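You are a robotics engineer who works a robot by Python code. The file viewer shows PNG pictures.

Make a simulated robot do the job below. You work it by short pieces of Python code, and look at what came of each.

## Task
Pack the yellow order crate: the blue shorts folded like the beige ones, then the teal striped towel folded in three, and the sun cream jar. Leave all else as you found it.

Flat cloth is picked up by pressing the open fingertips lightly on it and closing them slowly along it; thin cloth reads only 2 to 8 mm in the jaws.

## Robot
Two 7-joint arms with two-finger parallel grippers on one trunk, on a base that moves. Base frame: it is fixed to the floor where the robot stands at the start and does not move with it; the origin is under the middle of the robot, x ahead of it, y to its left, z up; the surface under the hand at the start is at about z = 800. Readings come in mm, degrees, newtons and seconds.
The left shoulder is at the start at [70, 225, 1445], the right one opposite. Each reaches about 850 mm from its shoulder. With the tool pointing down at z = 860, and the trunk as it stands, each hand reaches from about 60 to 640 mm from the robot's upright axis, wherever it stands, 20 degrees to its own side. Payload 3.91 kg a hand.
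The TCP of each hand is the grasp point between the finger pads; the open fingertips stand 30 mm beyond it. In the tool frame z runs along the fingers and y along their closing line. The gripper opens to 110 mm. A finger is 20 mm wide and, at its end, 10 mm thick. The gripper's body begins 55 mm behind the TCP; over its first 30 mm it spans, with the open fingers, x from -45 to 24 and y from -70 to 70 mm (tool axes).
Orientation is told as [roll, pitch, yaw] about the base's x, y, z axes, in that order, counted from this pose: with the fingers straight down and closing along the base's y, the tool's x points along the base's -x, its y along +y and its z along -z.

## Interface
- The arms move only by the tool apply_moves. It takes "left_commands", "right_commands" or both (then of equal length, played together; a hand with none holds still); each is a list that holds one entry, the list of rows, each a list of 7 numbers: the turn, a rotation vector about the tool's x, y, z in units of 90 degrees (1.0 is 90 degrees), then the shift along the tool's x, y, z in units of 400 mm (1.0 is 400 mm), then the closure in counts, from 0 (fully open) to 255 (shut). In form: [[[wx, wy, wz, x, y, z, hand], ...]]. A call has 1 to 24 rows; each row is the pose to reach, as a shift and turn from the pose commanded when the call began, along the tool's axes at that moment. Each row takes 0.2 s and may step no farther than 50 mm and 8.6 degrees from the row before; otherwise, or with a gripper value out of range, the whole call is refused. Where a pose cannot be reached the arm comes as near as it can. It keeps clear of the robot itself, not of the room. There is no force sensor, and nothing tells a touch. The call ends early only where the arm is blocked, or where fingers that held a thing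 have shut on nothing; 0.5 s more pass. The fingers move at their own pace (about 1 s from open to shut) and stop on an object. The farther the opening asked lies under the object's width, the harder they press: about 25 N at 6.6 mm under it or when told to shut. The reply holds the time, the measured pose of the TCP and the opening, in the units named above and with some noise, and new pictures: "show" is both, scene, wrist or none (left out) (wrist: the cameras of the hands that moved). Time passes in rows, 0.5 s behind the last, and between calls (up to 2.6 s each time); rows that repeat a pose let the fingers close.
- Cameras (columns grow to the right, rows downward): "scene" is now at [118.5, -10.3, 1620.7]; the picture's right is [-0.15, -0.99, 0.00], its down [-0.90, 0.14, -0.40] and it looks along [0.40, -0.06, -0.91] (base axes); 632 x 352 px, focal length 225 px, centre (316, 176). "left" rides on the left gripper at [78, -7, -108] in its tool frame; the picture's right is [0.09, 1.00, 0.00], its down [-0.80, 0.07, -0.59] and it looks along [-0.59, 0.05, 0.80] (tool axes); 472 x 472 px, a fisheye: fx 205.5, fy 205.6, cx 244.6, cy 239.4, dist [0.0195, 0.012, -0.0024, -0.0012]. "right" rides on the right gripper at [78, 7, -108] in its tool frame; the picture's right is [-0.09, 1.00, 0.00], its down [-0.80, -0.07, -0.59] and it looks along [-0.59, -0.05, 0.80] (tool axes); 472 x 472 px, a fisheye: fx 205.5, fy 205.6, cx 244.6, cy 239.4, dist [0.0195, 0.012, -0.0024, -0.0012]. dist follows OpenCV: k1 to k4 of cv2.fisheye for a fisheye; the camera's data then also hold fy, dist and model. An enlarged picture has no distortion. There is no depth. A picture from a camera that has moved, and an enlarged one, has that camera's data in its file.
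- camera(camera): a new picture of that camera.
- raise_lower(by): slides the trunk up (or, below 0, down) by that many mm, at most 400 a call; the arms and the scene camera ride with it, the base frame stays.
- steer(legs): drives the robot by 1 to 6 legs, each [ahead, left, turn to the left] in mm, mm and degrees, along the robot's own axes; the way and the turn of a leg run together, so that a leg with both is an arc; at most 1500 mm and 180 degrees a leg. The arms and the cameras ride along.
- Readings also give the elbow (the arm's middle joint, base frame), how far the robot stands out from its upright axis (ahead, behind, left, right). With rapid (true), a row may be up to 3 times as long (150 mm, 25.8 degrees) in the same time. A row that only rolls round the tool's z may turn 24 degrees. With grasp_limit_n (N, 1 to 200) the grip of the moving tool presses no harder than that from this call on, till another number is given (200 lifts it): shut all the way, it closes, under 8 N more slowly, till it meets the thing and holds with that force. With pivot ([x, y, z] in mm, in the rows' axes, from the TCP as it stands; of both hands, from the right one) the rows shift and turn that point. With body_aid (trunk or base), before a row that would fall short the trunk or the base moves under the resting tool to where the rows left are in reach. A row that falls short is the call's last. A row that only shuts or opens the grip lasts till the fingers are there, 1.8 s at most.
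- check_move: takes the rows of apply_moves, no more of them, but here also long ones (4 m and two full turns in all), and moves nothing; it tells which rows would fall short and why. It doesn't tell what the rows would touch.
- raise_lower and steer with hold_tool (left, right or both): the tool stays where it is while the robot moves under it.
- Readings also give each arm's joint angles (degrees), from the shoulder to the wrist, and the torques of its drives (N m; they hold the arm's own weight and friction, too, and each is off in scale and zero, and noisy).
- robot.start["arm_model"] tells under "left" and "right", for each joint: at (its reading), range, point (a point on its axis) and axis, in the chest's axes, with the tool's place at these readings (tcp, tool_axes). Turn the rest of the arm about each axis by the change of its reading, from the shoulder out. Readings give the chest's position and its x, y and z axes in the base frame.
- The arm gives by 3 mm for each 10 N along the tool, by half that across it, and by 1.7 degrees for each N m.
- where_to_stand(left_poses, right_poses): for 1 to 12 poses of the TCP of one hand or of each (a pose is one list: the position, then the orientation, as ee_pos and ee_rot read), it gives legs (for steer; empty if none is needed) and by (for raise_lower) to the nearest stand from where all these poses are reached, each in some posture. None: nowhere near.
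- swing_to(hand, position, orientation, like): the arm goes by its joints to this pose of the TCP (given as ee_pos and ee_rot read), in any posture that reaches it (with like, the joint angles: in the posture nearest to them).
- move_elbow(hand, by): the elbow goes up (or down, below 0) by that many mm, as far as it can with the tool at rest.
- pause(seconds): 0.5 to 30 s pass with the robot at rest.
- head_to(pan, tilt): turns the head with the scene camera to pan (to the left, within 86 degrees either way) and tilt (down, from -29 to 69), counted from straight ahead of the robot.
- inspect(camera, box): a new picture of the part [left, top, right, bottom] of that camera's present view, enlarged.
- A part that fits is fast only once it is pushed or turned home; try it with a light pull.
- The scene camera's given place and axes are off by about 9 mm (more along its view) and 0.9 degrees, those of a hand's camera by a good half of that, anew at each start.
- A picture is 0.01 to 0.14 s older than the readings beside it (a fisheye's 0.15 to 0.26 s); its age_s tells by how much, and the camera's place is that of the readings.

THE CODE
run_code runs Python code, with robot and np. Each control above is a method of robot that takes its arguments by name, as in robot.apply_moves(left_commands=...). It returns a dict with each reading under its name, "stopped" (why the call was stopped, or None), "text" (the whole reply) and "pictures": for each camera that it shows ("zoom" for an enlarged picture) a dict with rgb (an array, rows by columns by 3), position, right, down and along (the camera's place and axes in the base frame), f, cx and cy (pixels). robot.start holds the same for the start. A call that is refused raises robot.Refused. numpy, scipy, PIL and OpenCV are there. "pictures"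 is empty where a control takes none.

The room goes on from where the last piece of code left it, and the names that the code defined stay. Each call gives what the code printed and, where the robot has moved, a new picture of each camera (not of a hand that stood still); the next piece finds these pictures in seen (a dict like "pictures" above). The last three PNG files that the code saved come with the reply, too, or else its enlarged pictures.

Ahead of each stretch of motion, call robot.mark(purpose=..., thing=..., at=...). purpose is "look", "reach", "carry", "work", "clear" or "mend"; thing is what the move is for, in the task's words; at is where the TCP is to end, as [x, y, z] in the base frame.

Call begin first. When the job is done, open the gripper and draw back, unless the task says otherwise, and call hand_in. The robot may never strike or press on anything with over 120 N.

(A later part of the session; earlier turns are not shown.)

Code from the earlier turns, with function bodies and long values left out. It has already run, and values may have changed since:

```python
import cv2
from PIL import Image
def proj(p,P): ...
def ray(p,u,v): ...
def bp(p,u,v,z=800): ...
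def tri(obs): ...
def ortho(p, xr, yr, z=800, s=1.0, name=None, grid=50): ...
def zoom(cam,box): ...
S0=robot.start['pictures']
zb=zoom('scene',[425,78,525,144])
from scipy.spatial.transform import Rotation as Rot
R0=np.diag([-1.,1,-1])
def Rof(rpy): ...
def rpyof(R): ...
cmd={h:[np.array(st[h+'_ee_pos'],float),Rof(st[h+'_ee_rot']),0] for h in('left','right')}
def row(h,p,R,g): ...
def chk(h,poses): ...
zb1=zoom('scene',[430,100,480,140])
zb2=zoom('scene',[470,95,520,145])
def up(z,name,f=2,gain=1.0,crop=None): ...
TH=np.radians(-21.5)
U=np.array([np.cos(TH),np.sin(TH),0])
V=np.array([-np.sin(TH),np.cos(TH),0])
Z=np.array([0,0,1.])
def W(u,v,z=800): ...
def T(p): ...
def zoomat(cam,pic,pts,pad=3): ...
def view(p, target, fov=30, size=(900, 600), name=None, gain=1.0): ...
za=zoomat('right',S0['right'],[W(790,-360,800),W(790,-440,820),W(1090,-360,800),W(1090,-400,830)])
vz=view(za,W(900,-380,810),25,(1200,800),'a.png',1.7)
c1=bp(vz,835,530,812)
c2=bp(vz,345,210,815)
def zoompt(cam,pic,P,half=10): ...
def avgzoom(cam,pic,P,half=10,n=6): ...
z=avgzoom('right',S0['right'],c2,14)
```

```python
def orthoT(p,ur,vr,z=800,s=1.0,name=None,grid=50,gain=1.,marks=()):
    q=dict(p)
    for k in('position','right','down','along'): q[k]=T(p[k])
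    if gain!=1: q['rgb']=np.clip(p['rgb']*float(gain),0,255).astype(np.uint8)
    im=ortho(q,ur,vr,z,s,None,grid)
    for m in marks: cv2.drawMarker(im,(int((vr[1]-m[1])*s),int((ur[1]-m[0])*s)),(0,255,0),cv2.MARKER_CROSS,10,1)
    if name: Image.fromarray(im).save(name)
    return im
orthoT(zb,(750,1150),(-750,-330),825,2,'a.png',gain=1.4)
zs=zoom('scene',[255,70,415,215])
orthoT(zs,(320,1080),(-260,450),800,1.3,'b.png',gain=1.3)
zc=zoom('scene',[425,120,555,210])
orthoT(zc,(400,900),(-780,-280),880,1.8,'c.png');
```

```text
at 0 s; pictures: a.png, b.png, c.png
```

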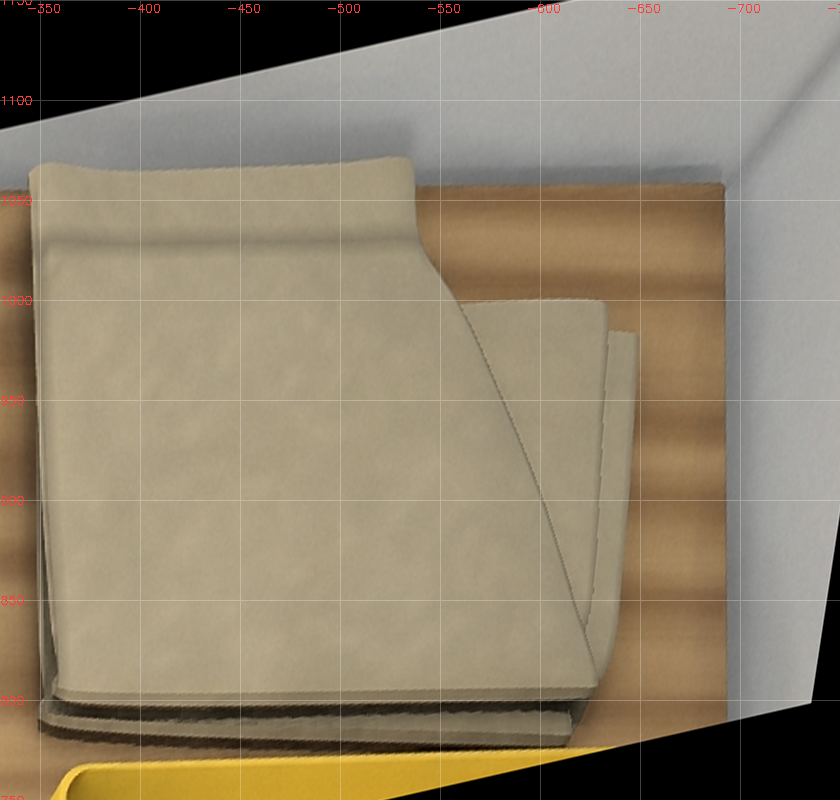

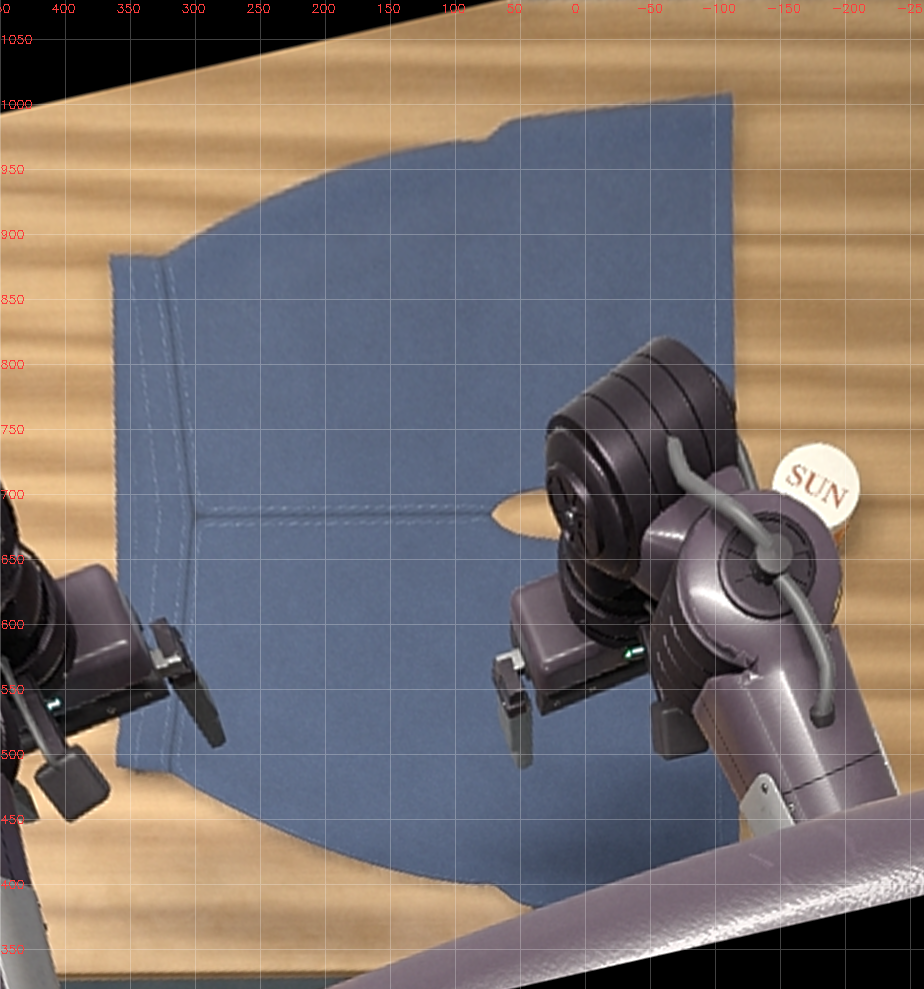

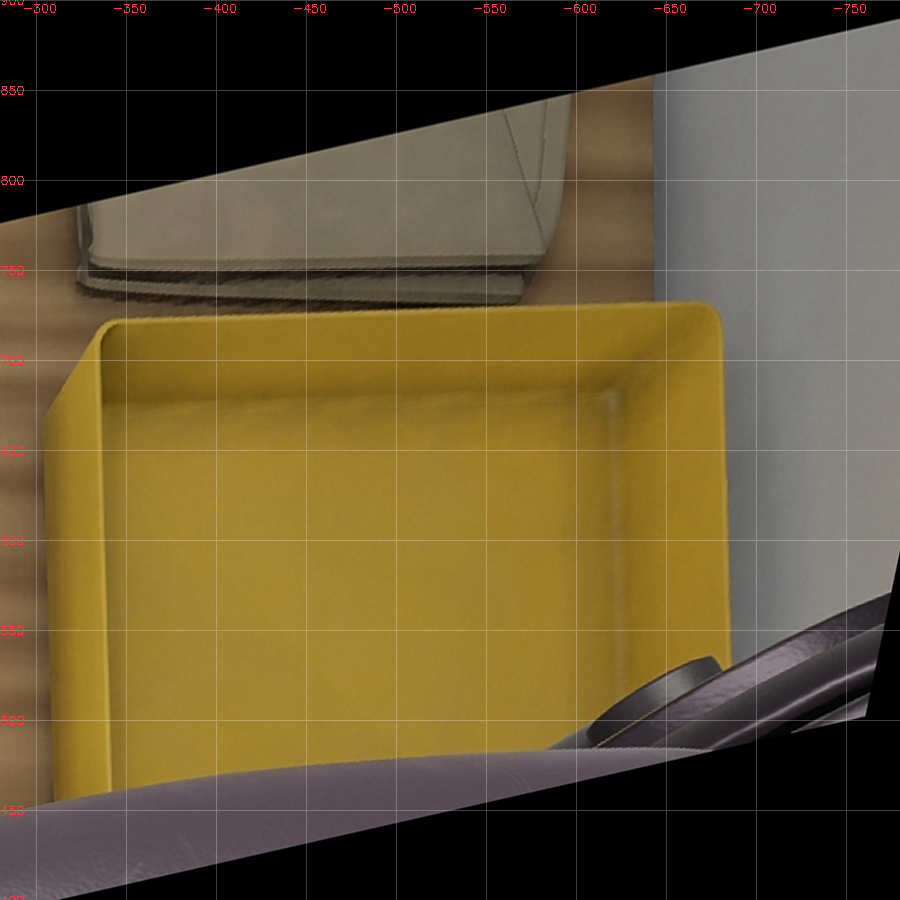

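```python
z1=zoom('scene',[130,160,230,225]); up(z1,'a.png',2,1.6)
z2=zoomat('left',S0['left'],[W(330,820,800),W(330,500,800),W(200,820,0),W(300,700,0),W(500,700,0)],5)
view(z2,W(330,720,500),50,(900,700),'b.png',1.8)
z3=zoomat('right',S0['right'],[W(330,-200,800),W(330,-400,800),W(200,-700,0),W(200,-400,0)],5)
view(z3,W(300,-450,400),50,(900,700),'c.png',1.8);
```

```text
[297, 137, 437, 251] 390.7
[39, 50, 190, 72] 262.6
at 0 s; pictures: a.png, b.png, c.png
```

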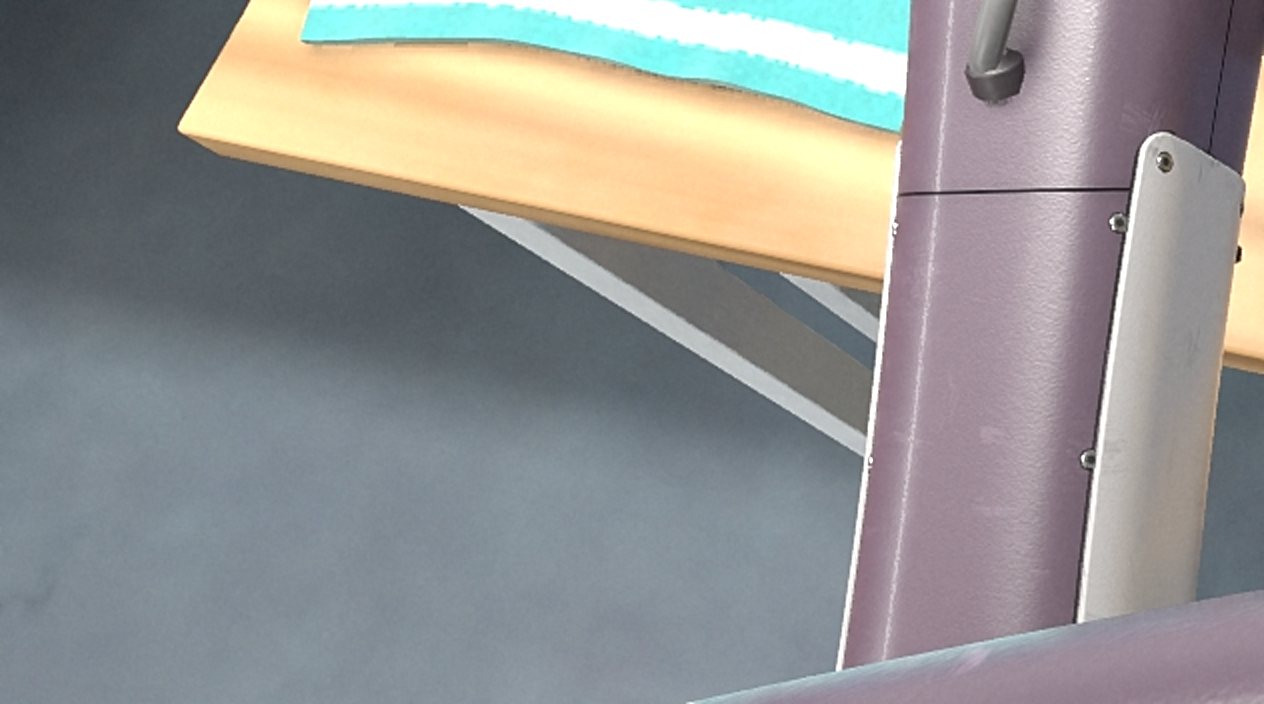

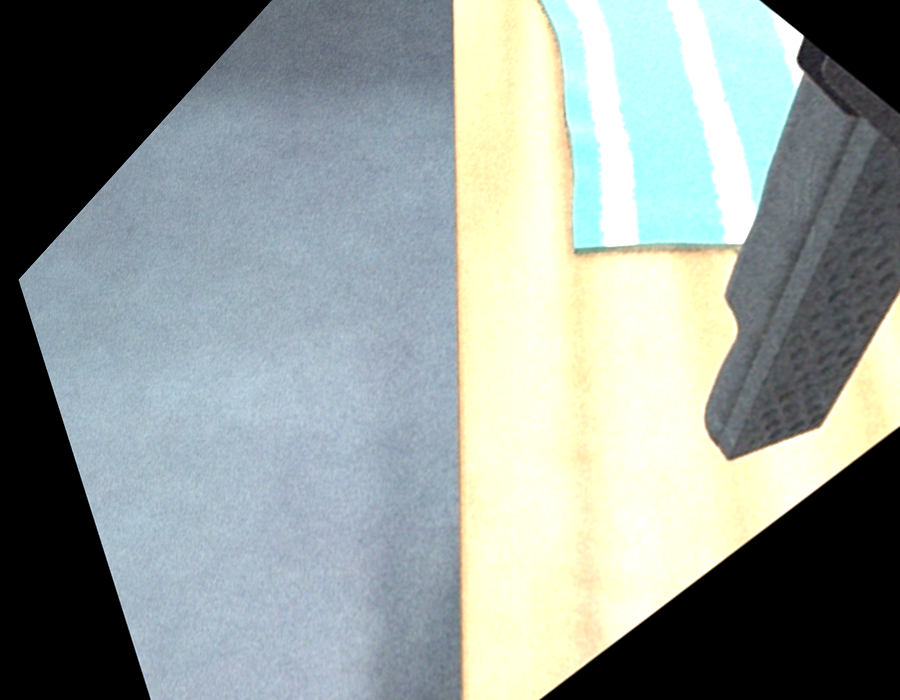

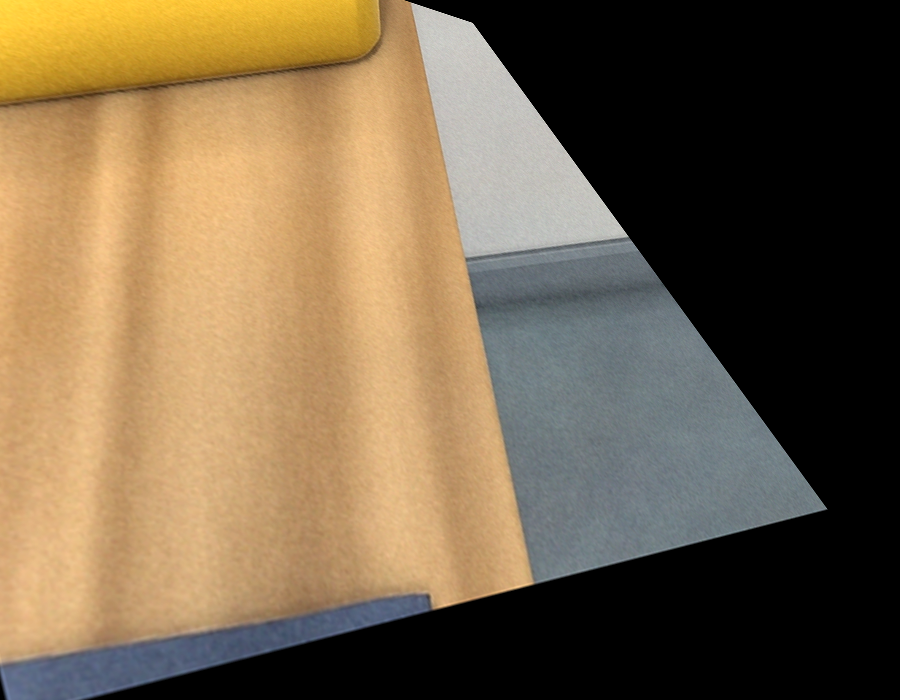

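```python
from scipy.optimize import least_squares
AM=robot.start['arm_model']
def fk(h,q):
    m=AM[h]; R=np.eye(3); t=np.zeros(3); pts=[]
    for i in range(7):
        a=np.array(m['axis'][i],float); a/=np.linalg.norm(a); p=np.array(m['point'][i],float)
        pts.append(R@p+t)
        Ri=Rot.from_rotvec(a*np.radians(q[i]-m['at'][i])).as_matrix()
        t=R@(p-Ri@p)+t; R=R@Ri
    return R@np.array(m['tcp'])+t, R@np.array(m['tool_axes']).T, np.array(pts)
def Rz(a): return Rot.from_euler('z',a,degrees=True).as_matrix()
def ik(h,p,R,q0,w=0.03):
    lo,hi=np.array(AM[h]['range']).T
    def f(q):
        a,B,_=fk(h,q); return np.r_[a-p,Rot.from_matrix(B@R.T).as_rotvec()*200,w*(q-q0)]
    s=least_squares(f,np.clip(q0,lo+2.1,hi-2.1),bounds=(lo+2,hi-2),max_nfev=60)
    return s.x,np.linalg.norm(s.fun[:6])
# table-frame tool orientation: yaw (deg, relative to the table), lean about v (fingers outward >0), roll about u
def RT(yaw,lean=0,side=0): return Rot.from_euler('x',side,degrees=True).as_matrix()@Rot.from_euler('y',-lean,degrees=True).as_matrix()@Rz(yaw)@R0
def evalpath(h,stand,poses,q0=None):
    au,av,psi,dz=stand; q=np.array(AM[h]['at']) if q0 is None else q0; out=[]
    for p,R in poses:
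        pc=Rz(-psi)@(np.array(p,float)-[au,av,0])-[4,0,1445+dz]
        q,e=ik(h,pc,Rz(-psi)@R,q); el=Rz(psi)@(fk(h,q)[2][3]+[4,0,1445+dz])+[au,av,0]
        out.append((round(e,1),np.round(q).astype(int).tolist(),np.round(el).astype(int).tolist()))
    return out
print('wall',T(bp(view(z3,W(300,-450,400),50,(900,700)),550,298,0)))
for stand in [(285,120,10,-170),(290,130,15,-150)]:
    print(stand)
    for yaw in (90,-90):
        print('R',yaw)
        for o in evalpath('right',stand,[((975,-90,830),RT(yaw)),((830,-90,960),RT(yaw)),((690,-92,1010),RT(yaw)),((540,-94,960),RT(yaw)),((415,-95,845),RT(yaw))]): print('  ',o)
        print('L',yaw)
        for o in evalpath('left',stand,[((855,340,830),RT(yaw)),((770,340,910),RT(yaw)),((685,340,930),RT(yaw)),((600,340,910),RT(yaw)),((540,340,845),RT(yaw))]): print('  ',o)
```

```text
wall [ 113.91049937 -741.69524663    0.        ]
(285, 120, 10, -170)
R 90
   (np.float64(0.1), [48, 12, 4, 33, -31, -80, -61], [632, -112, 1094])
   (np.float64(19.0), [15, 3, 10, 103, 0, -113, -90], [490, -89, 991])
   (np.float64(49.6), [-14, -3, 10, 139, 0, -113, -91], [340, -88, 980])
   (np.float64(55.6), [-30, -21, 19, 142, -25, -113, -83], [252, -11, 1022])
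   (np.float64(15.2), [-64, -4, 24, 142, -74, -69, -23], [134, -121, 1127])
L 90
   (np.float64(0.0), [33, -7, -11, 57, 14, -91, 80], [496, 344, 1036])
   (np.float64(0.0), [18, 0, -17, 92, 14, -110, 83], [427, 366, 997])
   (np.float64(11.0), [2, 0, -12, 114, 0, -113, 92], [344, 353, 976])
   (np.float64(0.0), [-14, 3, -13, 127, 0, -113, 93], [261, 358, 980])
   (np.float64(0.0), [-30, 7, -12, 128, 1, -98, 93], [181, 364, 1006])
R -90
   (np.float64(0.1), [46, 5, 8, 37, 17, -83, 74], [623, -77, 1082])
   (np.float64(19.0), [15, 3, 10, 103, 0, -113, 90], [490, -89, 991])
   (np.float64(49.6), [-14, -3, 10, 139, 0, -113, 89], [340, -88, 980])
   (np.float64(55.5), [-30, -21, 19, 142, -25, -113, 97], [252, -11, 1022])
   (np.float64(15.2), [-64, -4, 24, 142, -74, -69, 157], [133, -121, 1127])
L -90
   (np.float64(0.1), [41, -1, -8, 46, -54, -85, -39], [525, 381, 1062])
   (np.float64(0.0), [19, -14, 6, 89, -42, -113, -61], [440, 304, 1007])
   (np.float64(11.0), [2, -1, -12, 114, -1, -113, -88], [344, 352, 976])
   (np.float64(0.0), [-14, 3, -12, 127, 0, -113, -87], [261, 356, 980])
   (np.float64(0.0), [-30, 7, -12, 128, 0, -98, -86], [181, 362, 1006])
(290, 130, 15, -150)
R 90
   (np.float64(0.1), [41, 17, 10, 39, -37, -80, -57], [635, -105, 1093])
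   (np.float64(12.1), [10, 3, 18, 105, 0, -113, -93], [490, -72, 1004])
   (np.float64(37.3), [-17, -6, 19, 140, 0, -113, -95], [341, -62, 1004])
   (np.float64(44.3), [-41, 38, -12, 142, 82, -113, -122], [328, -281, 1101])
   (np.float64(31.3), [-64, -21, -4, 140, 65, -72, -154], [154, -26, 1154])
L 90
   (np.float64(0.0), [36, -12, -14, 47, 13, -85, 81], [500, 348, 1072])
   (np.float64(0.0), [20, -4, -22, 86, 14, -106, 83], [421, 370, 1021])
   (np.float64(0.1), [6, 1, -22, 108, 9, -113, 89], [348, 377, 999])
   (np.float64(0.0), [-10, 8, -23, 122, 10, -110, 90], [259, 390, 998])
   (np.float64(0.0), [-24, 12, -23, 123, 11, -96, 90], [185, 393, 1019])
R -90
   (np.float64(0.1), [39, 8, 13, 44, 19, -84, 70], [623, -63, 1078])
   (np.float64(12.1), [10, 3, 18, 105, 0, -113, 87], [490, -73, 1004])
   (np.float64(37.3), [-17, -6, 19, 140, 0, -113, 85], [341, -62, 1004])
   (np.float64(44.2), [-41, 38, -12, 142, 82, -113, 58], [328, -281, 1101])
   (np.float64(31.3), [-64, -21, -4, 140, 65, -72, 26], [154, -26, 1154])
L -90
   (np.float64(0.1), [44, -6, -17, 37, -44, -78, -46], [524, 389, 1097])
   (np.float64(0.0), [21, -15, 0, 82, -48, -109, -54], [437, 323, 1032])
   (np.float64(0.4), [4, -6, -14, 108, -12, -113, -80], [346, 343, 999])
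   (np.float64(0.0), [-13, -1, -15, 122, -13, -110, -79], [256, 343, 999])
   (np.float64(0.0), [-26, 6, -15, 123, -13, -96, -76], [182, 361, 1018])
at 0 s; pictures: none, as the robot has not moved
```

```python
RB=Rz(-21.5)   # table axes -> base axes
last=dict(robot.start)
def sync(r):
    for h in('left','right'):
        cmd[h][0]=np.array(r[h+'_ee_pos'],float); cmd[h][1]=Rof(r[h+'_ee_rot'])
def show(r):
    global last
    last=r
    if r.get('stopped'): print('STOPPED',r['stopped'])
    for h in('left','right'):
        if h+'_ee_pos' not in r: continue
        p=T(r[h+'_ee_pos']); R=RB.T@Rof(r[h+'_ee_rot'])
        print(h,'uvz',np.round(p,1),'err',np.round(p-T(cmd[h][0]),1),'rpy',np.round(rpyof(R),1),'w',r[h+'_gripper_width'],'q',r[h+'_joint angles'],'el',np.round(T(r[h+'_elbow'])))
    x,y,hd=r['robot x, y, heading']; print('stand',np.round(T([x,y,0])[:2],1),round(hd+21.5,1),'chest z',r['chest position'][2],'t',r['t'])
def leg_to(u,v,psi,frm=None):
    x,y,hd=frm if frm is not None else last['robot x, y, heading']
    phi=(psi-21.5)-hd; d=W(u,v,0)-[x,y,0]
    k=1 if abs(phi)<1e-3 else np.radians(phi/2)/np.sin(np.radians(phi/2))
    a=Rz(-(hd+phi/2))@d*k
    return [float(round(a[0],1)),float(round(a[1],1)),float(round(phi,1))]
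def mark(purpose,thing,p): robot.mark(purpose=purpose,thing=thing,at=[float(round(a)) for a in W(*p)])
mark('reach','blue shorts',(975,-90,830))
L=leg_to(285,107,15); print(L)
r=robot.steer(legs=[L]); sync(r); show(r); print(r['text'][:300])
```

```text
[305.5, 10.0, -6.5]
left uvz [ 709.7  328.9 1019.3] err [0. 0. 0.] rpy [ 0.1  0.2 15. ] w 110.1 q [6.6, -6.1, -9.3, 95.1, -22.2, -103.5, 31.6] el [ 355.  321. 1151.]
right uvz [722.6  29.7 980.9] err [0. 0. 0.] rpy [ 0.1  0.1 15.1] w 110.1 q [-9.1, -1.2, -2.9, 106.4, -12.3, -97.5, 14.7] el [ 382.  -94. 1146.]
stand [283.3 107.4] 15.4 chest z 1444.8 t 3.1
t: 3.1
left_ee_pos: [780.9, 45.9, 1019.3]
left_ee_rot: [0.1, 0.2, -6.5]
left_gripper_width: 110.1
left_joint angles: [6.6, -6.1, -9.3, 95.1, -22.2, -103.5, 31.6]
left_joint torques: [11.19, -3.72, -0.43, 7.23, -0.27, -0.01, 0.01]
left_elbow: [448.0, 168.0, 1151.0]
right_ee_pos: [683.2, -237.2, 980.9
at 3 s; pictures: scene, right, left
```

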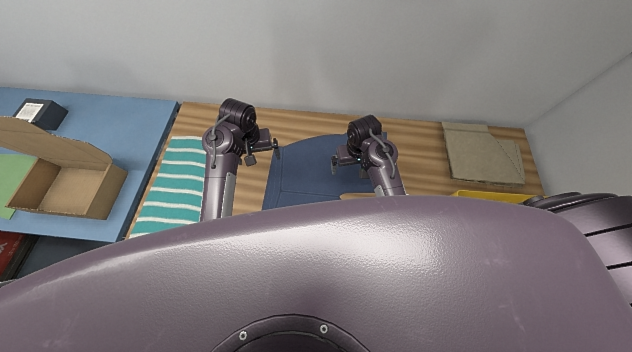

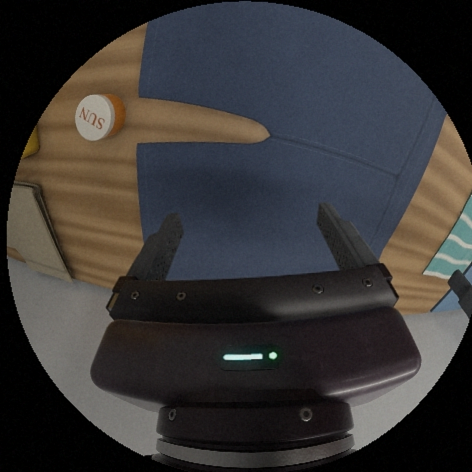

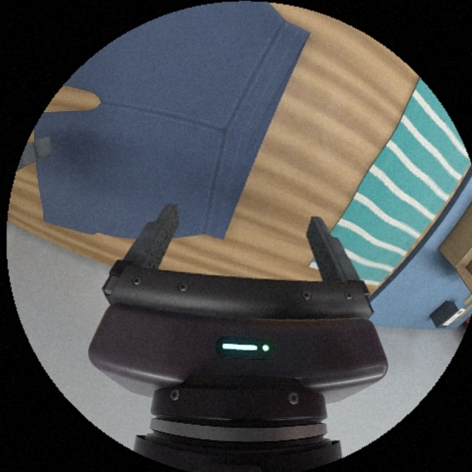

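```python
S1=dict(seen)
orthoT(S1['right'],(450,1100),(-400,450),800,1.4,'a.png',gain=1.4)
orthoT(S1['left'],(450,1100),(-200,820),800,1.3,'b.png',gain=1.2)
orthoT(S1['scene'],(600,1150),(-750,850),800,0.9,'c.png',gain=1.2);
```

```text
at 3 s; pictures: a.png, b.png, c.png
```

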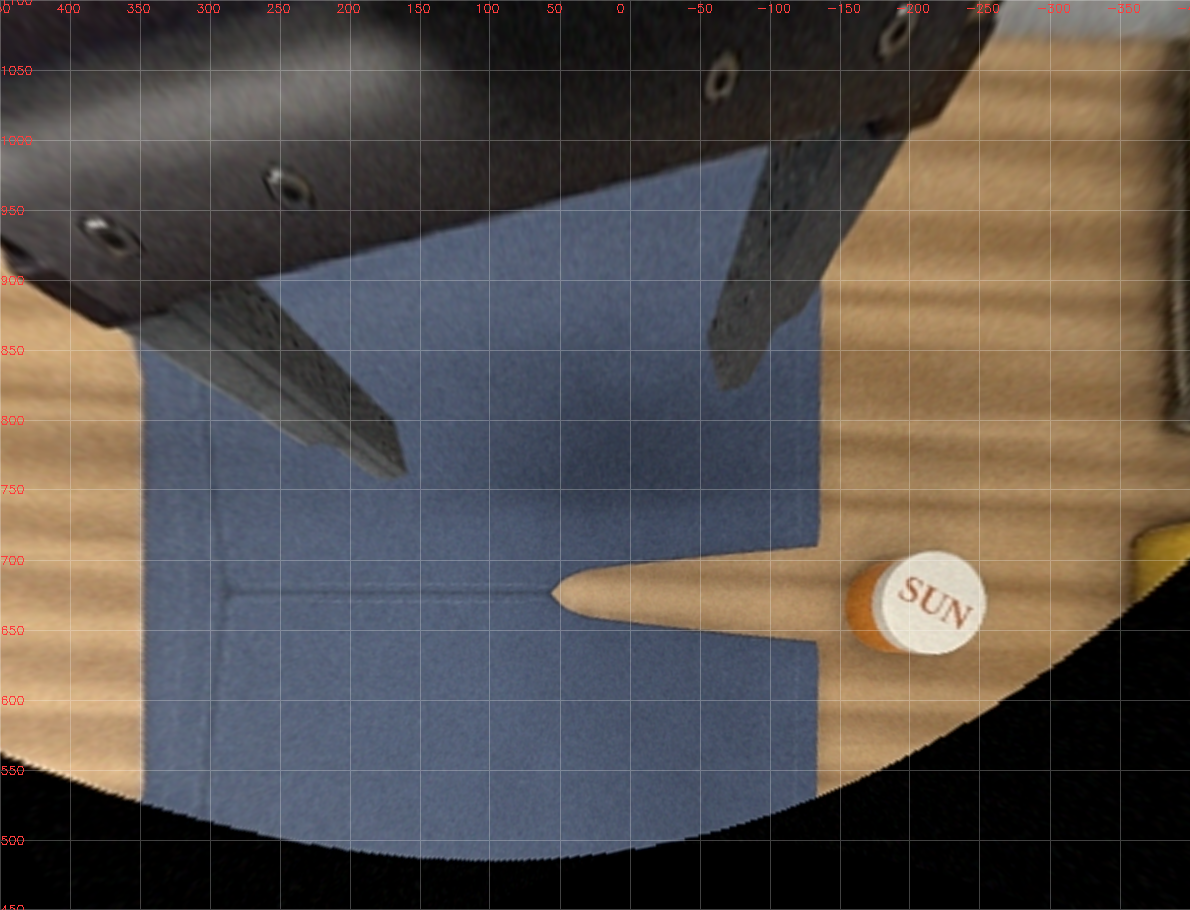

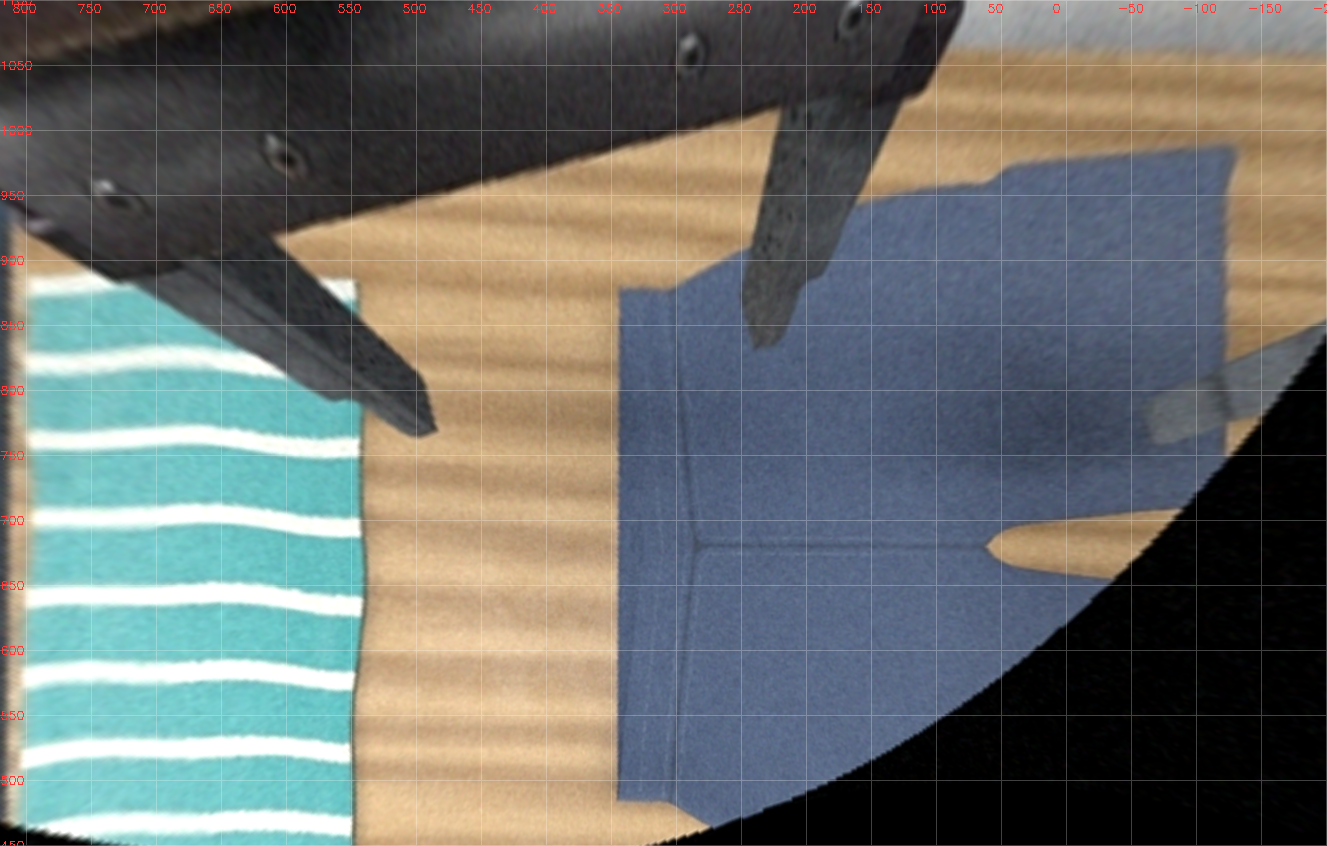

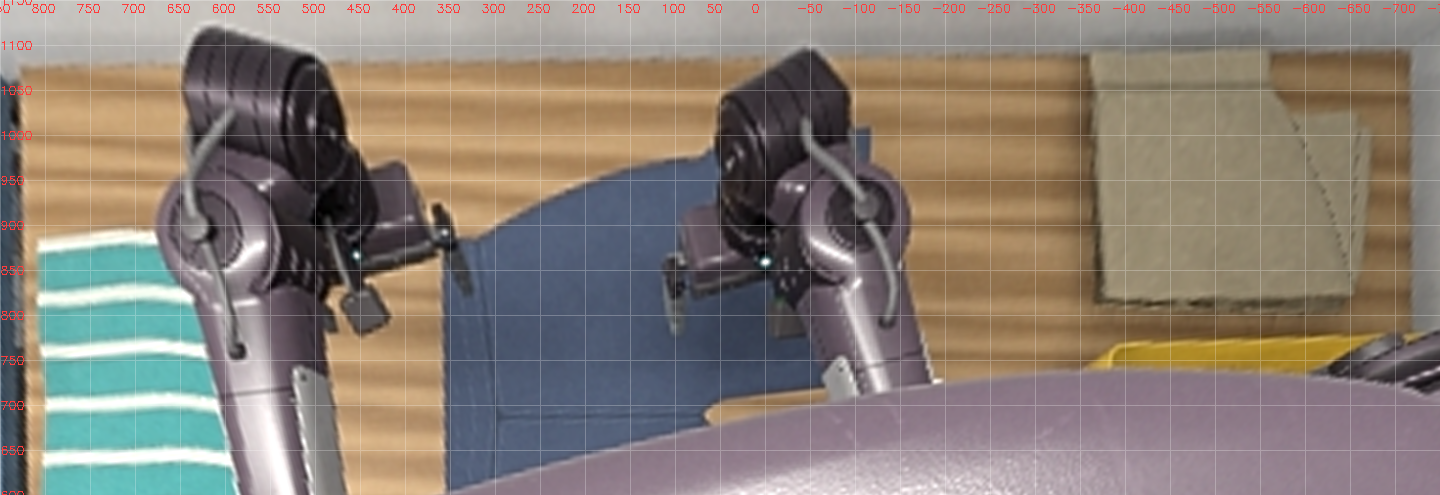

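```python
def toolpts(h,pts,r=None):
    r=r or last; return np.array(r[h+'_ee_pos'])+np.array(pts,float)@Rof(r[h+'_ee_rot']).T
FZ={}
for h in('left','right'):
    ims=[]
    for s in(-1,1):
        P=toolpts(h,[[10,55*s,30],[-10,55*s,30],[10,65*s,30],[10,55*s,0],[-10,55*s,0]])
        z=avgzoom(h,S1[h],P[0]*0.6+P[3]*0.4,22,3); FZ[h,s]=z
        im=np.clip(z['rgb']*2.2,0,255).astype(np.uint8).copy()
        uv=proj(z,P); print(h,s,np.round(uv,0).tolist(),z['f'],im.shape)
        for q in uv: cv2.drawMarker(im,(int(q[0]),int(q[1])),(255,0,0),cv2.MARKER_CROSS,9,1)
        ims.append(im)
    Image.fromarray(np.hstack(ims)).save(h+'.png')
```

```text
left -1 [[299.0, 185.0], [325.0, 387.0], [179.0, 175.0], [178.0, 365.0], [220.0, 587.0]] 1760.7 (472, 472, 3)
left 1 [[181.0, 179.0], [116.0, 366.0], [292.0, 188.0], [300.0, 370.0], [214.0, 574.0]] 1760.7 (472, 472, 3)
right -1 [[292.0, 185.0], [356.0, 373.0], [182.0, 193.0], [175.0, 375.0], [259.0, 579.0]] 1760.7 (472, 472, 3)
right 1 [[182.0, 187.0], [155.0, 389.0], [302.0, 178.0], [303.0, 367.0], [260.0, 589.0]] 1760.7 (472, 472, 3)
at 3 s; pictures: left.png, right.png
```

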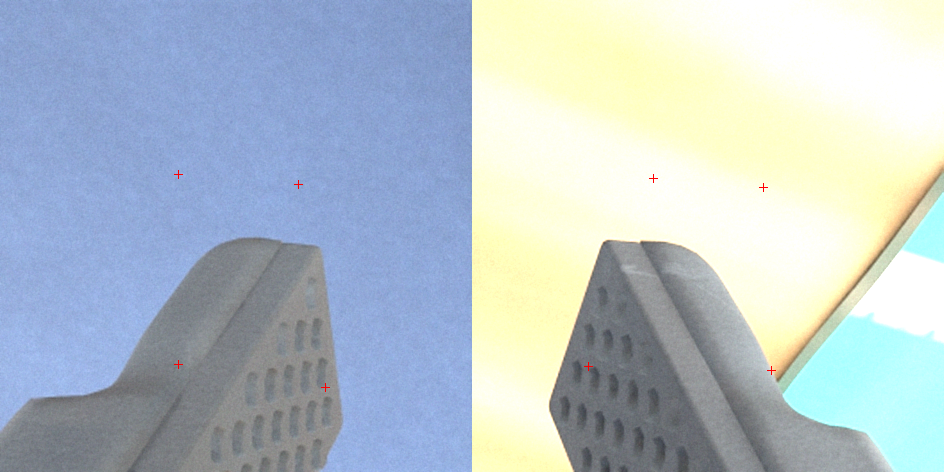

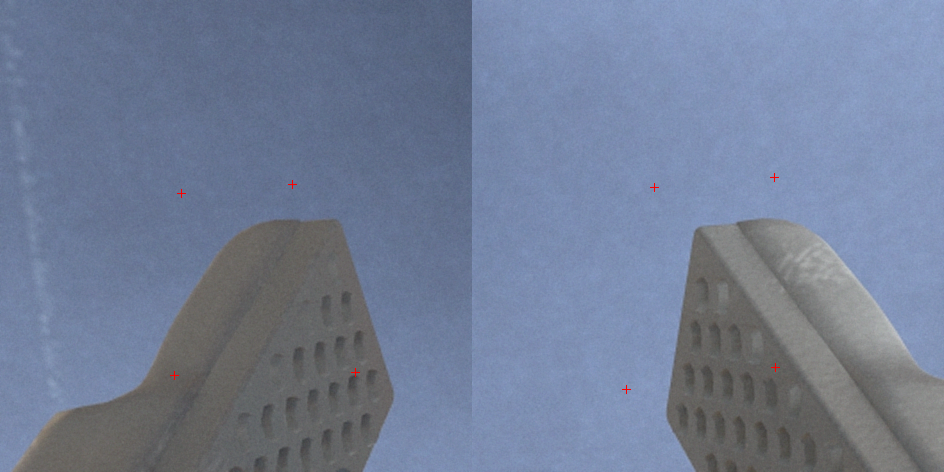

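```python
CAL={c:np.zeros(6) for c in('scene','left','right')}
def corr(p,c,x=None):
    x=CAL[c] if x is None else x
    A=np.array([p['right'],p['down'],p['along']]).T
    q=dict(p); q['position']=np.asarray(p['position'])+A@x[:3]
    B=A@Rot.from_rotvec(np.radians(x[3:])).as_matrix()
    q['right'],q['down'],q['along']=B.T
    return q
OBS=[]  # (cam,pic,name,pixel,sigma_px)
def addT(c,p,d,sig=0.6,base=False,z=800,cal=False):
    for n,(a,b) in d.items():
        P=np.array([a,b,z]) if base else W(a,b,z)
        OBS.append((c,p,n,proj(corr(p,c) if cal else p,P),sig*p['f']/205))
addT('scene',zs,dict(crotch=(685,73),seam=(683,300),nw=(491,361),fw=(884,365),fho=(1009,-113)),0.4)
addT('scene',S1['scene'],dict(crotch=(689,68),seam=(686,297),fho=(1008,-117),tfl=(883,805)))
addT('scene',S0['scene'],dict(tnl=(635,598),tfl=(1120,435),tfr=(1032,204)),0.8,base=True)
addT('right',S1['right'],dict(crotch=(676,57),seam=(677,288),fhi=(710,-134),nhi=(642,-133)))
addT('left',S1['left'],dict(crotch=(680,61),seam=(680,284),nw=(485,345),fw=(878,344),fho=(988,-130),tfr=(884,546)))
addT('left',S0['left'],dict(nw=(580,142),crotch=(645,-190),fhi=(610,-368),nhi=(543,-343),fho=(865,-473),tnl=(638,595),tnr=(560,363)),0.8,base=True)
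addT('right',S0['right'],dict(nw=(595,158),nho=(285,-257),tnr=(560,372)),1.0,base=True)
FOBS=[]
for (h,s),(a,b) in {('left',-1):((320,246),(343,422)),('left',1):((134,240),(78,405)),('right',-1):((338,220),(394,395)),('right',1):((224,229),(196,412))}.items():
    FOBS.append((h,FZ[h,s],toolpts(h,[[8.8,55*s,30],[-8.8,55*s,30]]),np.array([a,b],float)))
def BA(zprior=(801,6)):
    names=sorted({o[2] for o in OBS}); x0=[0]*18+[801]
    for n in names:
        o=[o for o in OBS if o[2]==n][0]; x0+=list(bp(o[1],*o[3])[:2])
    cs=['scene','left','right']
    def f(x):
        res=[]; X={c:x[6*i:6*i+6] for i,c in enumerate(cs)}
        for c,p,n,uv,sg in OBS:
            i=19+2*names.index(n); P=[x[i],x[i+1],x[18]+(3 if n[0]=='t' else 0)]
            res+=list((proj(corr(p,c,X[c]),P)-uv)/sg)
        for h,p,P,uv in FOBS: res+=list(((proj(corr(p,h,X[h]),P)-uv)/7).ravel())
        res+=list(X['scene']/[5,5,8,.6,.6,.6])+list(X['left']/[3,3,4,.35,.35,.35])+list(X['right']/[3,3,4,.35,.35,.35])+[(x[18]-zprior[0])/zprior[1]]
        return np.array(res)
    s=least_squares(f,np.array(x0,float),loss='soft_l1'); x=s.x
    for i,c in enumerate(cs): CAL[c]=x[6*i:6*i+6]; print(c,np.round(CAL[c],2))
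    cov=np.linalg.inv(s.jac.T@s.jac)
    print('z',x[18],np.sqrt(cov[18,18]),'rms',np.sqrt(np.mean(s.fun**2)))
    LM={n:T([x[19+2*i],x[20+2*i],x[18]]) for i,n in enumerate(names)}
    for n in names: print(n,np.round(LM[n][:2],1))
    return LM
LM=BA()
```

```text
scene [  4.49   4.72 -10.74  -0.49   0.69   0.56]
left [ 3.41 -3.42 -7.81  0.   -0.68 -0.65]
right [-3.89 -1.9   0.03  0.26  0.08 -0.09]
z 803.5561931762057 1.7861883118014255 rms 0.8749000833665496
crotch [673.6  52.2]
fhi [ 707.3 -135.3]
fho [ 991.6 -139.3]
fw [872.6 340.1]
nhi [ 640. -135.]
nho [ 358.1 -137.8]
nw [480.8 340.7]
seam [673.8 279.4]
tfl [872.7 780.5]
tfr [873.6 538.7]
tnl [367.1 765.9]
tnr [380.6 532. ]
at 3 s; pictures: none, as the robot has not moved
```

```python
from scipy.interpolate import CubicSpline, PchipInterpolator
from scipy.spatial.transform import Slerp
def cnt(w): return float(np.clip(255*(1-w/110.),0,255))
def cur(h): return (T(cmd[h][0]),RB.T@cmd[h][1],110*(1-cmd[h][2]/255))
def mkpath(h,wps,n,ease=True,ts=None):
    # wps: list of (uvz,R_table or None,width or None); equal spacing in the path parameter unless ts
    pts=[cur(h)]
    for p,R,w in wps: pts.append((np.array(p,float) if p is not None else pts[-1][0],R if R is not None else pts[-1][1],w if w is not None else pts[-1][2]))
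    t=np.linspace(0,1,len(pts)) if ts is None else np.r_[0,ts]
    s=np.arange(1,n+1)/n
    if ease: s=0.55*s+0.45*(0.5-0.5*np.cos(np.pi*s))
    s=np.clip(s,0,1)
    P=PchipInterpolator(t,np.array([a[0] for a in pts]))(s)
    Rs=Slerp(t,Rot.from_matrix(np.array([a[1] for a in pts])))(s).as_matrix()
    Wd=np.interp(s,t,[a[2] for a in pts])
    return list(zip(P,Rs,Wd))
def okpath(h,path,mm=45,dg=8):
    p,R,_=cur(h)
    for q,S,_ in path:
        if np.linalg.norm(q-p)>mm or np.degrees(Rot.from_matrix(R.T@S).magnitude())>dg: return False
        p,R=q,S
    return True
def plan(left=None,right=None,n=None,mm=45,ease=True,ts=None):
    hs={h:w for h,w in(('left',left),('right',right)) if w}
    for k in range(n or 1,25):
        ps={h:mkpath(h,w,k,ease,ts) for h,w in hs.items()}
        if all(okpath(h,p,mm) for h,p in ps.items()): return ps
    raise Exception('too long')
def rows(ps): return {h+'_commands':[[row(h,W(*p),RB@R,cnt(w)) for p,R,w in path]] for h,path in ps.items()}
def check(ps):
    t=robot.check_move(**rows(ps))['text']; print('check:',len(list(ps.values())[0]),'rows;',t); return 'short' not in t.replace('no row would fall short','')
def run(ps,**kw):
    r=robot.apply_moves(**rows(ps),**kw)
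    for h,path in ps.items():
        p,R,w=path[-1]; cmd[h]=[W(*p),RB@R,round(cnt(w))]
    show(r)
    if r.get('stopped') or 'short' in r['text']: print(r['text'][:600]); sync(r)
    return r
ps=plan(left=[((842,320,1060),RT(90),45)],right=[((962,-116,1060),RT(90),45)])
check(ps)
```

```text
check: 12 rows; right hand would fall short: row 2, 3, 4, 5, 6, 7, 8, 9, 10, 11, 12 (row 2: the arm would meet the robot's body; short by 20.0 mm and 5.0 degrees; another posture of the arm reaches the last pose; with body_aid the robot looks for a place from which the rows are in reach)
at 3 s; pictures: scene
```

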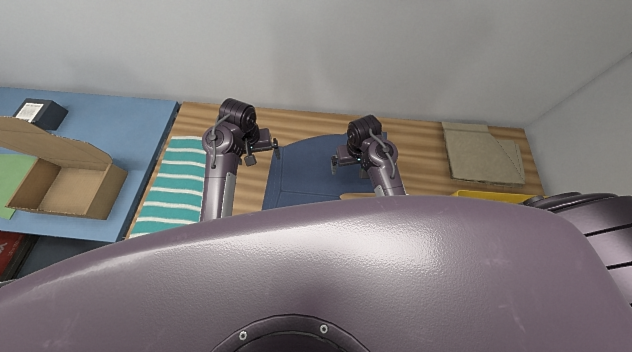

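```python
def ck(**k):
    try: check(plan(**k))
    except Exception as e: print('ERR',e)
ck(right=[((962,-116,1060),RT(90),45)])
ck(right=[((962,-116,1060),RT(15),45)])
ck(right=[((962,-116,1060),RT(-90),45)])
ck(right=[((780,-80,990),RT(40),80),((962,-116,1060),RT(90),45)])
ck(right=[((850,-60,990),RT(50),80),((962,-116,1060),RT(90),45)])
ck(right=[((722,-60,980),RT(15),80)])
ck(right=[((722,30,980),RT(60),80)])
ck(right=[((822,30,980),RT(15),80)])
```

```text
check: 12 rows; right hand would fall short: row 2, 3, 4, 5, 6, 7, 8, 9, 10, 11, 12 (row 2: the arm would meet the robot's body; short by 20.0 mm and 5.0 degrees; another posture of the arm reaches the last pose; with body_aid the robot looks for a place from which the rows are in reach)
check: 9 rows; right hand would fall short: row 2, 3, 4, 5, 6, 7, 8, 9 (row 2: the arm would meet the robot's body; short by 5.0 mm and 0.0 degrees; another posture of the arm reaches the last pose; with body_aid the robot looks for a place from which the rows are in reach)
check: 17 rows; every row is in reach
check: 16 rows; right hand would fall short: row 3, 4, 5, 6, 7, 8, 9, 10, 11, 12, 13, 14, 15, 16 (row 3: the arm would meet the robot's body; short by 14.0 mm and 3.0 degrees; another posture of the arm reaches the last pose; with body_aid the robot looks for a place from which the rows are in reach)
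check: 13 rows; right hand would fall short: row 2, 3, 4, 5, 6, 7, 8, 9, 10, 11, 12, 13 (row 2: the arm would meet the robot's body; short by 18.0 mm and 4.0 degrees; another posture of the arm reaches the last pose; with body_aid the robot looks for a place from which the rows are in reach)
check: 2 rows; right hand would fall short: row 2 (row 2: the arm would meet the robot's body; short by 22.0 mm and 0.0 degrees; another posture of the arm reaches the last pose; with body_aid the robot looks for a place from which the rows are in reach)
check: 8 rows; right hand would fall short: row 3, 4, 5, 6, 7, 8 (row 3: the arm would meet the robot's body; short by 0.0 mm and 6.0 degrees; another posture of the arm reaches the last pose; with body_aid the robot looks for a place from which the rows are in reach)
check: 3 rows; every row is in reach
at 3 s; pictures: scene
```

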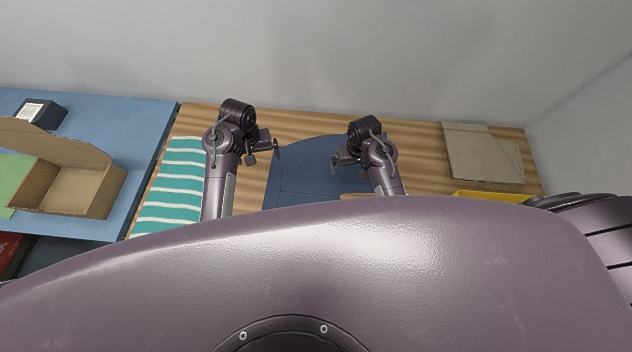

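```python
ps=plan(left=[((842,320,1060),RT(90),45)],right=[((962,-116,1060),RT(-90),45)])
if check(ps):
    mark('reach','blue shorts',(962,-116,832))
    run(ps)
    r=robot.raise_lower(by=-170); sync(r); show(r)
```

```text
check: 17 rows; every row is in reach
left uvz [ 841.3  319.8 1060.8] err [-0.7 -0.2  0.8] rpy [ 0.  -0.1 90. ] w 45.0 q [33.2, -9.1, -18.2, 66.2, 13.9, -100.4, 81.4] el [ 480.  335. 1208.]
right uvz [ 961.5 -115.7 1061. ] err [-0.5  0.3  1. ] rpy [  0.1   0.2 -90.1] w 45.0 q [34.5, 10.6, 7.8, 63.9, 25.9, -100.1, 67.2] el [ 602. -102. 1214.]
stand [283.2 107.3] 15.4 chest z 1444.8 t 7.5
left uvz [840.1 320.1 891.6] err [0. 0. 0.] rpy [ 0.  -0.2 90. ] w 45.0 q [33.0, -9.1, -17.6, 66.5, 11.3, -100.5, 83.4] el [ 479.  335. 1038.]
right uvz [ 959.9 -115.7  892. ] err [0. 0. 0.] rpy [  0.1   0.2 -90.1] w 45.0 q [34.4, 10.6, 7.8, 64.2, 25.4, -100.3, 67.6] el [ 603. -103. 1043.]
stand [283.2 107.3] 15.4 chest z 1274.6 t 10.1
at 10 s; pictures: scene, right, left
```

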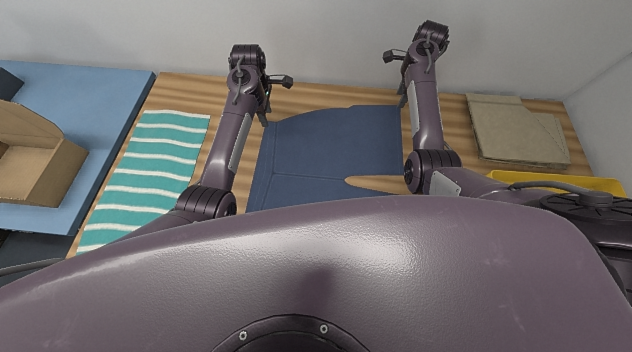

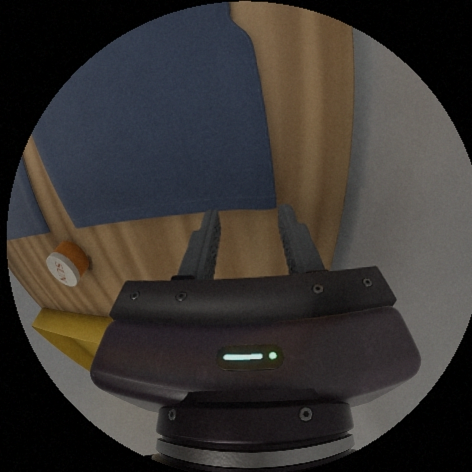

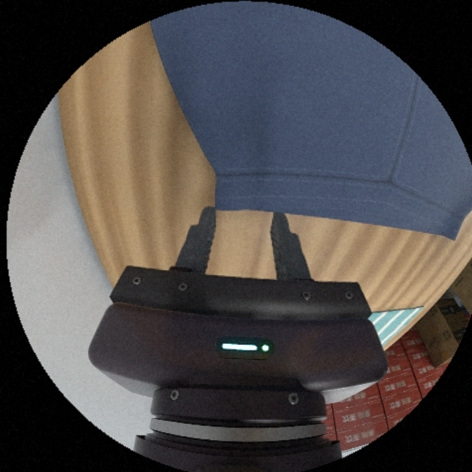

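```python
S2=dict(seen)
def tips(h,r=None):
    r=r or last; w=r[h+'_gripper_width']/2
    return [T(p) for p in toolpts(h,[[x,s*y,30] for s in(-1,1) for x in(-9,9) for y in(w,w+10)],r)]
orthoT(corr(S2['right'],'right'),(600,1100),(-220,120),803,1.8,'a.png',gain=1.7,marks=tips('right'))
orthoT(corr(S2['left'],'left'),(450,1000),(100,420),803,1.8,'b.png',gain=1.3,marks=tips('left'))
orthoT(corr(S2['scene'],'scene'),(550,1150),(-750,850),803,0.9,'c.png',gain=1.2);
```

```text
at 10 s; pictures: a.png, b.png, c.png
```

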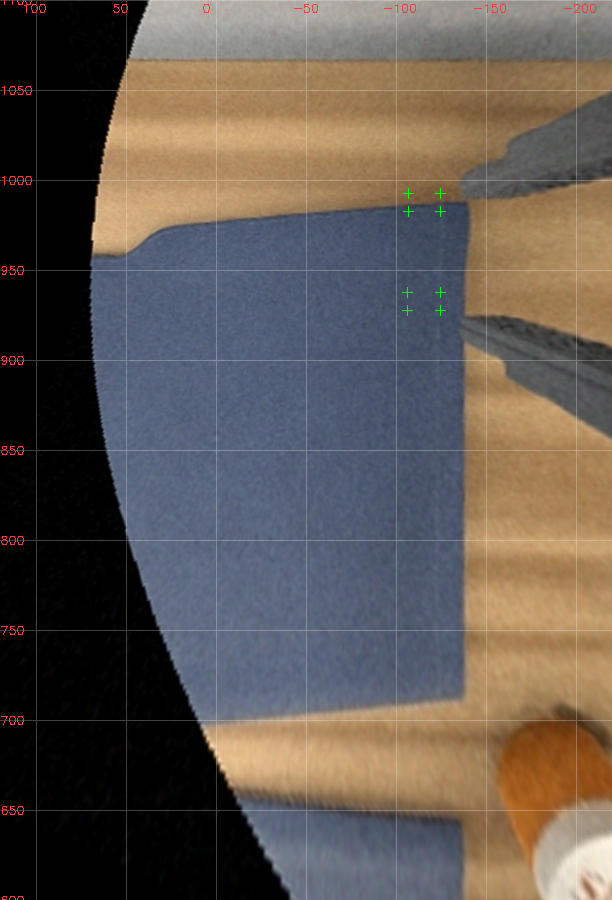

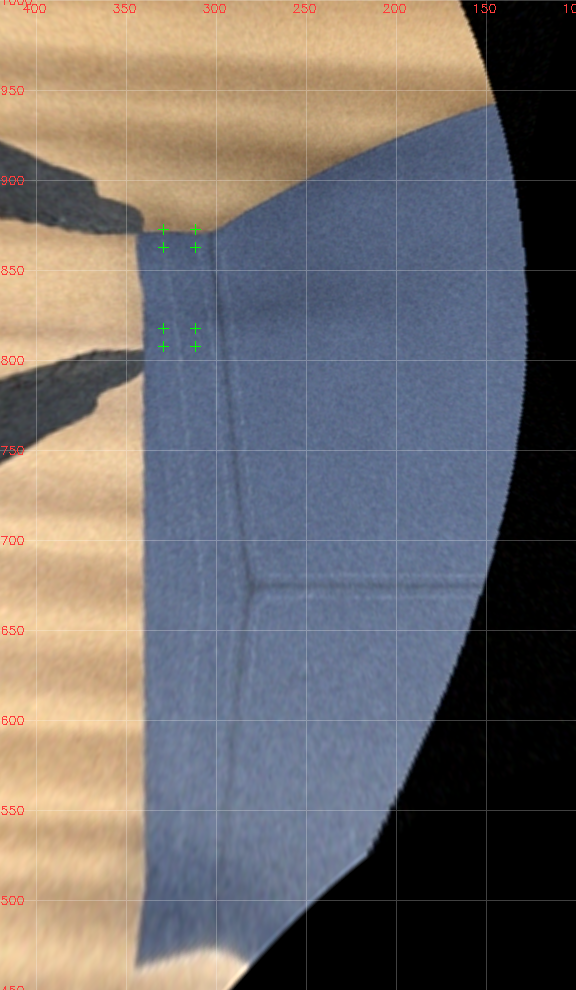

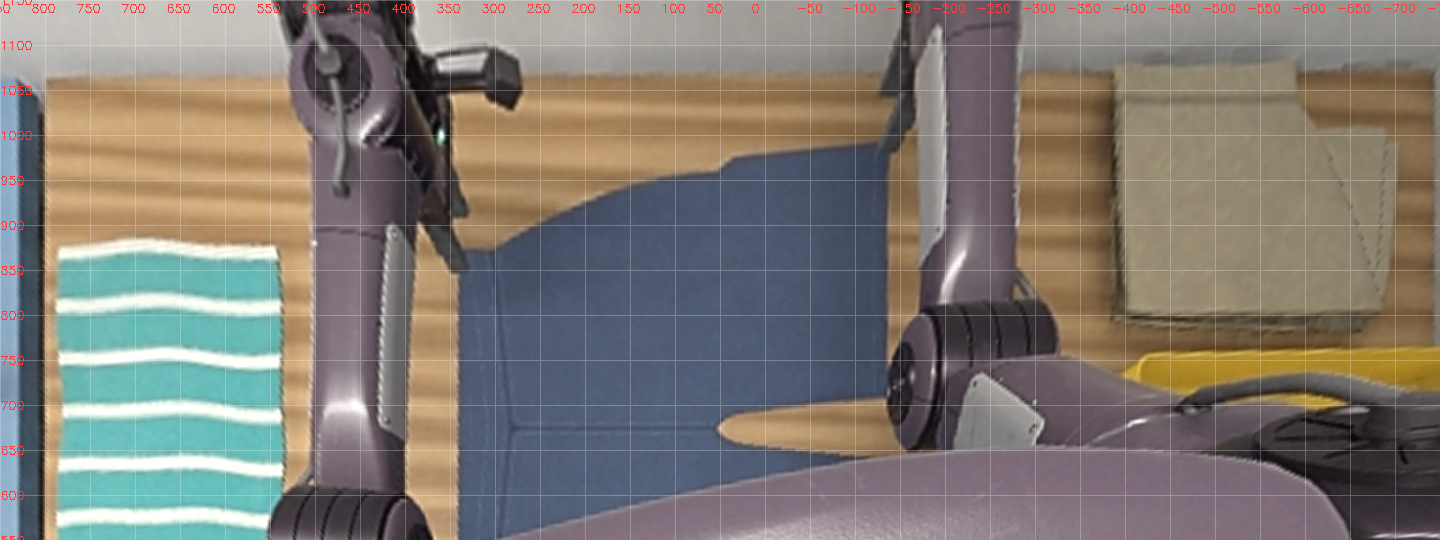

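```python
def tq(r):
    for h in('left','right'): print(h,r[h+'_joint torques'])
tq(last)
ps=plan(left=[((839,320,842),RT(90),45),((839,320,831),None,None)],right=[((955,-117,842),RT(-90),45),((955,-117,831),None,None)],n=6)
if check(ps): r=run(ps); tq(r)
```

```text
left [18.54, -4.31, 0.67, 7.16, -0.14, 0.17, -0.04]
right [15.8, 3.75, 0.41, 6.94, 0.02, 0.07, -0.04]
check: 6 rows; every row is in reach
left uvz [839.4 320.  833.9] err [0.4 0.  2.9] rpy [-0.2 -0.1 90. ] w 44.7 q [32.1, -10.0, -16.2, 58.2, 11.3, -91.2, 82.6] el [ 476.  330. 1036.]
right uvz [ 955.4 -116.9  832.6] err [0.4 0.1 1.6] rpy [  0.1  -0.2 -90.1] w 45.0 q [33.6, 8.2, 11.2, 56.4, 24.6, -90.7, 66.8] el [ 597.  -92. 1039.]
stand [283.2 107.3] 15.4 chest z 1275.0 t 11.4
left [14.71, -4.17, 0.79, 4.93, -0.22, -0.07, -0.08]
right [13.89, 3.39, 0.05, 5.56, 0.05, 0.22, -0.05]
at 11 s; pictures: scene, right, left
```

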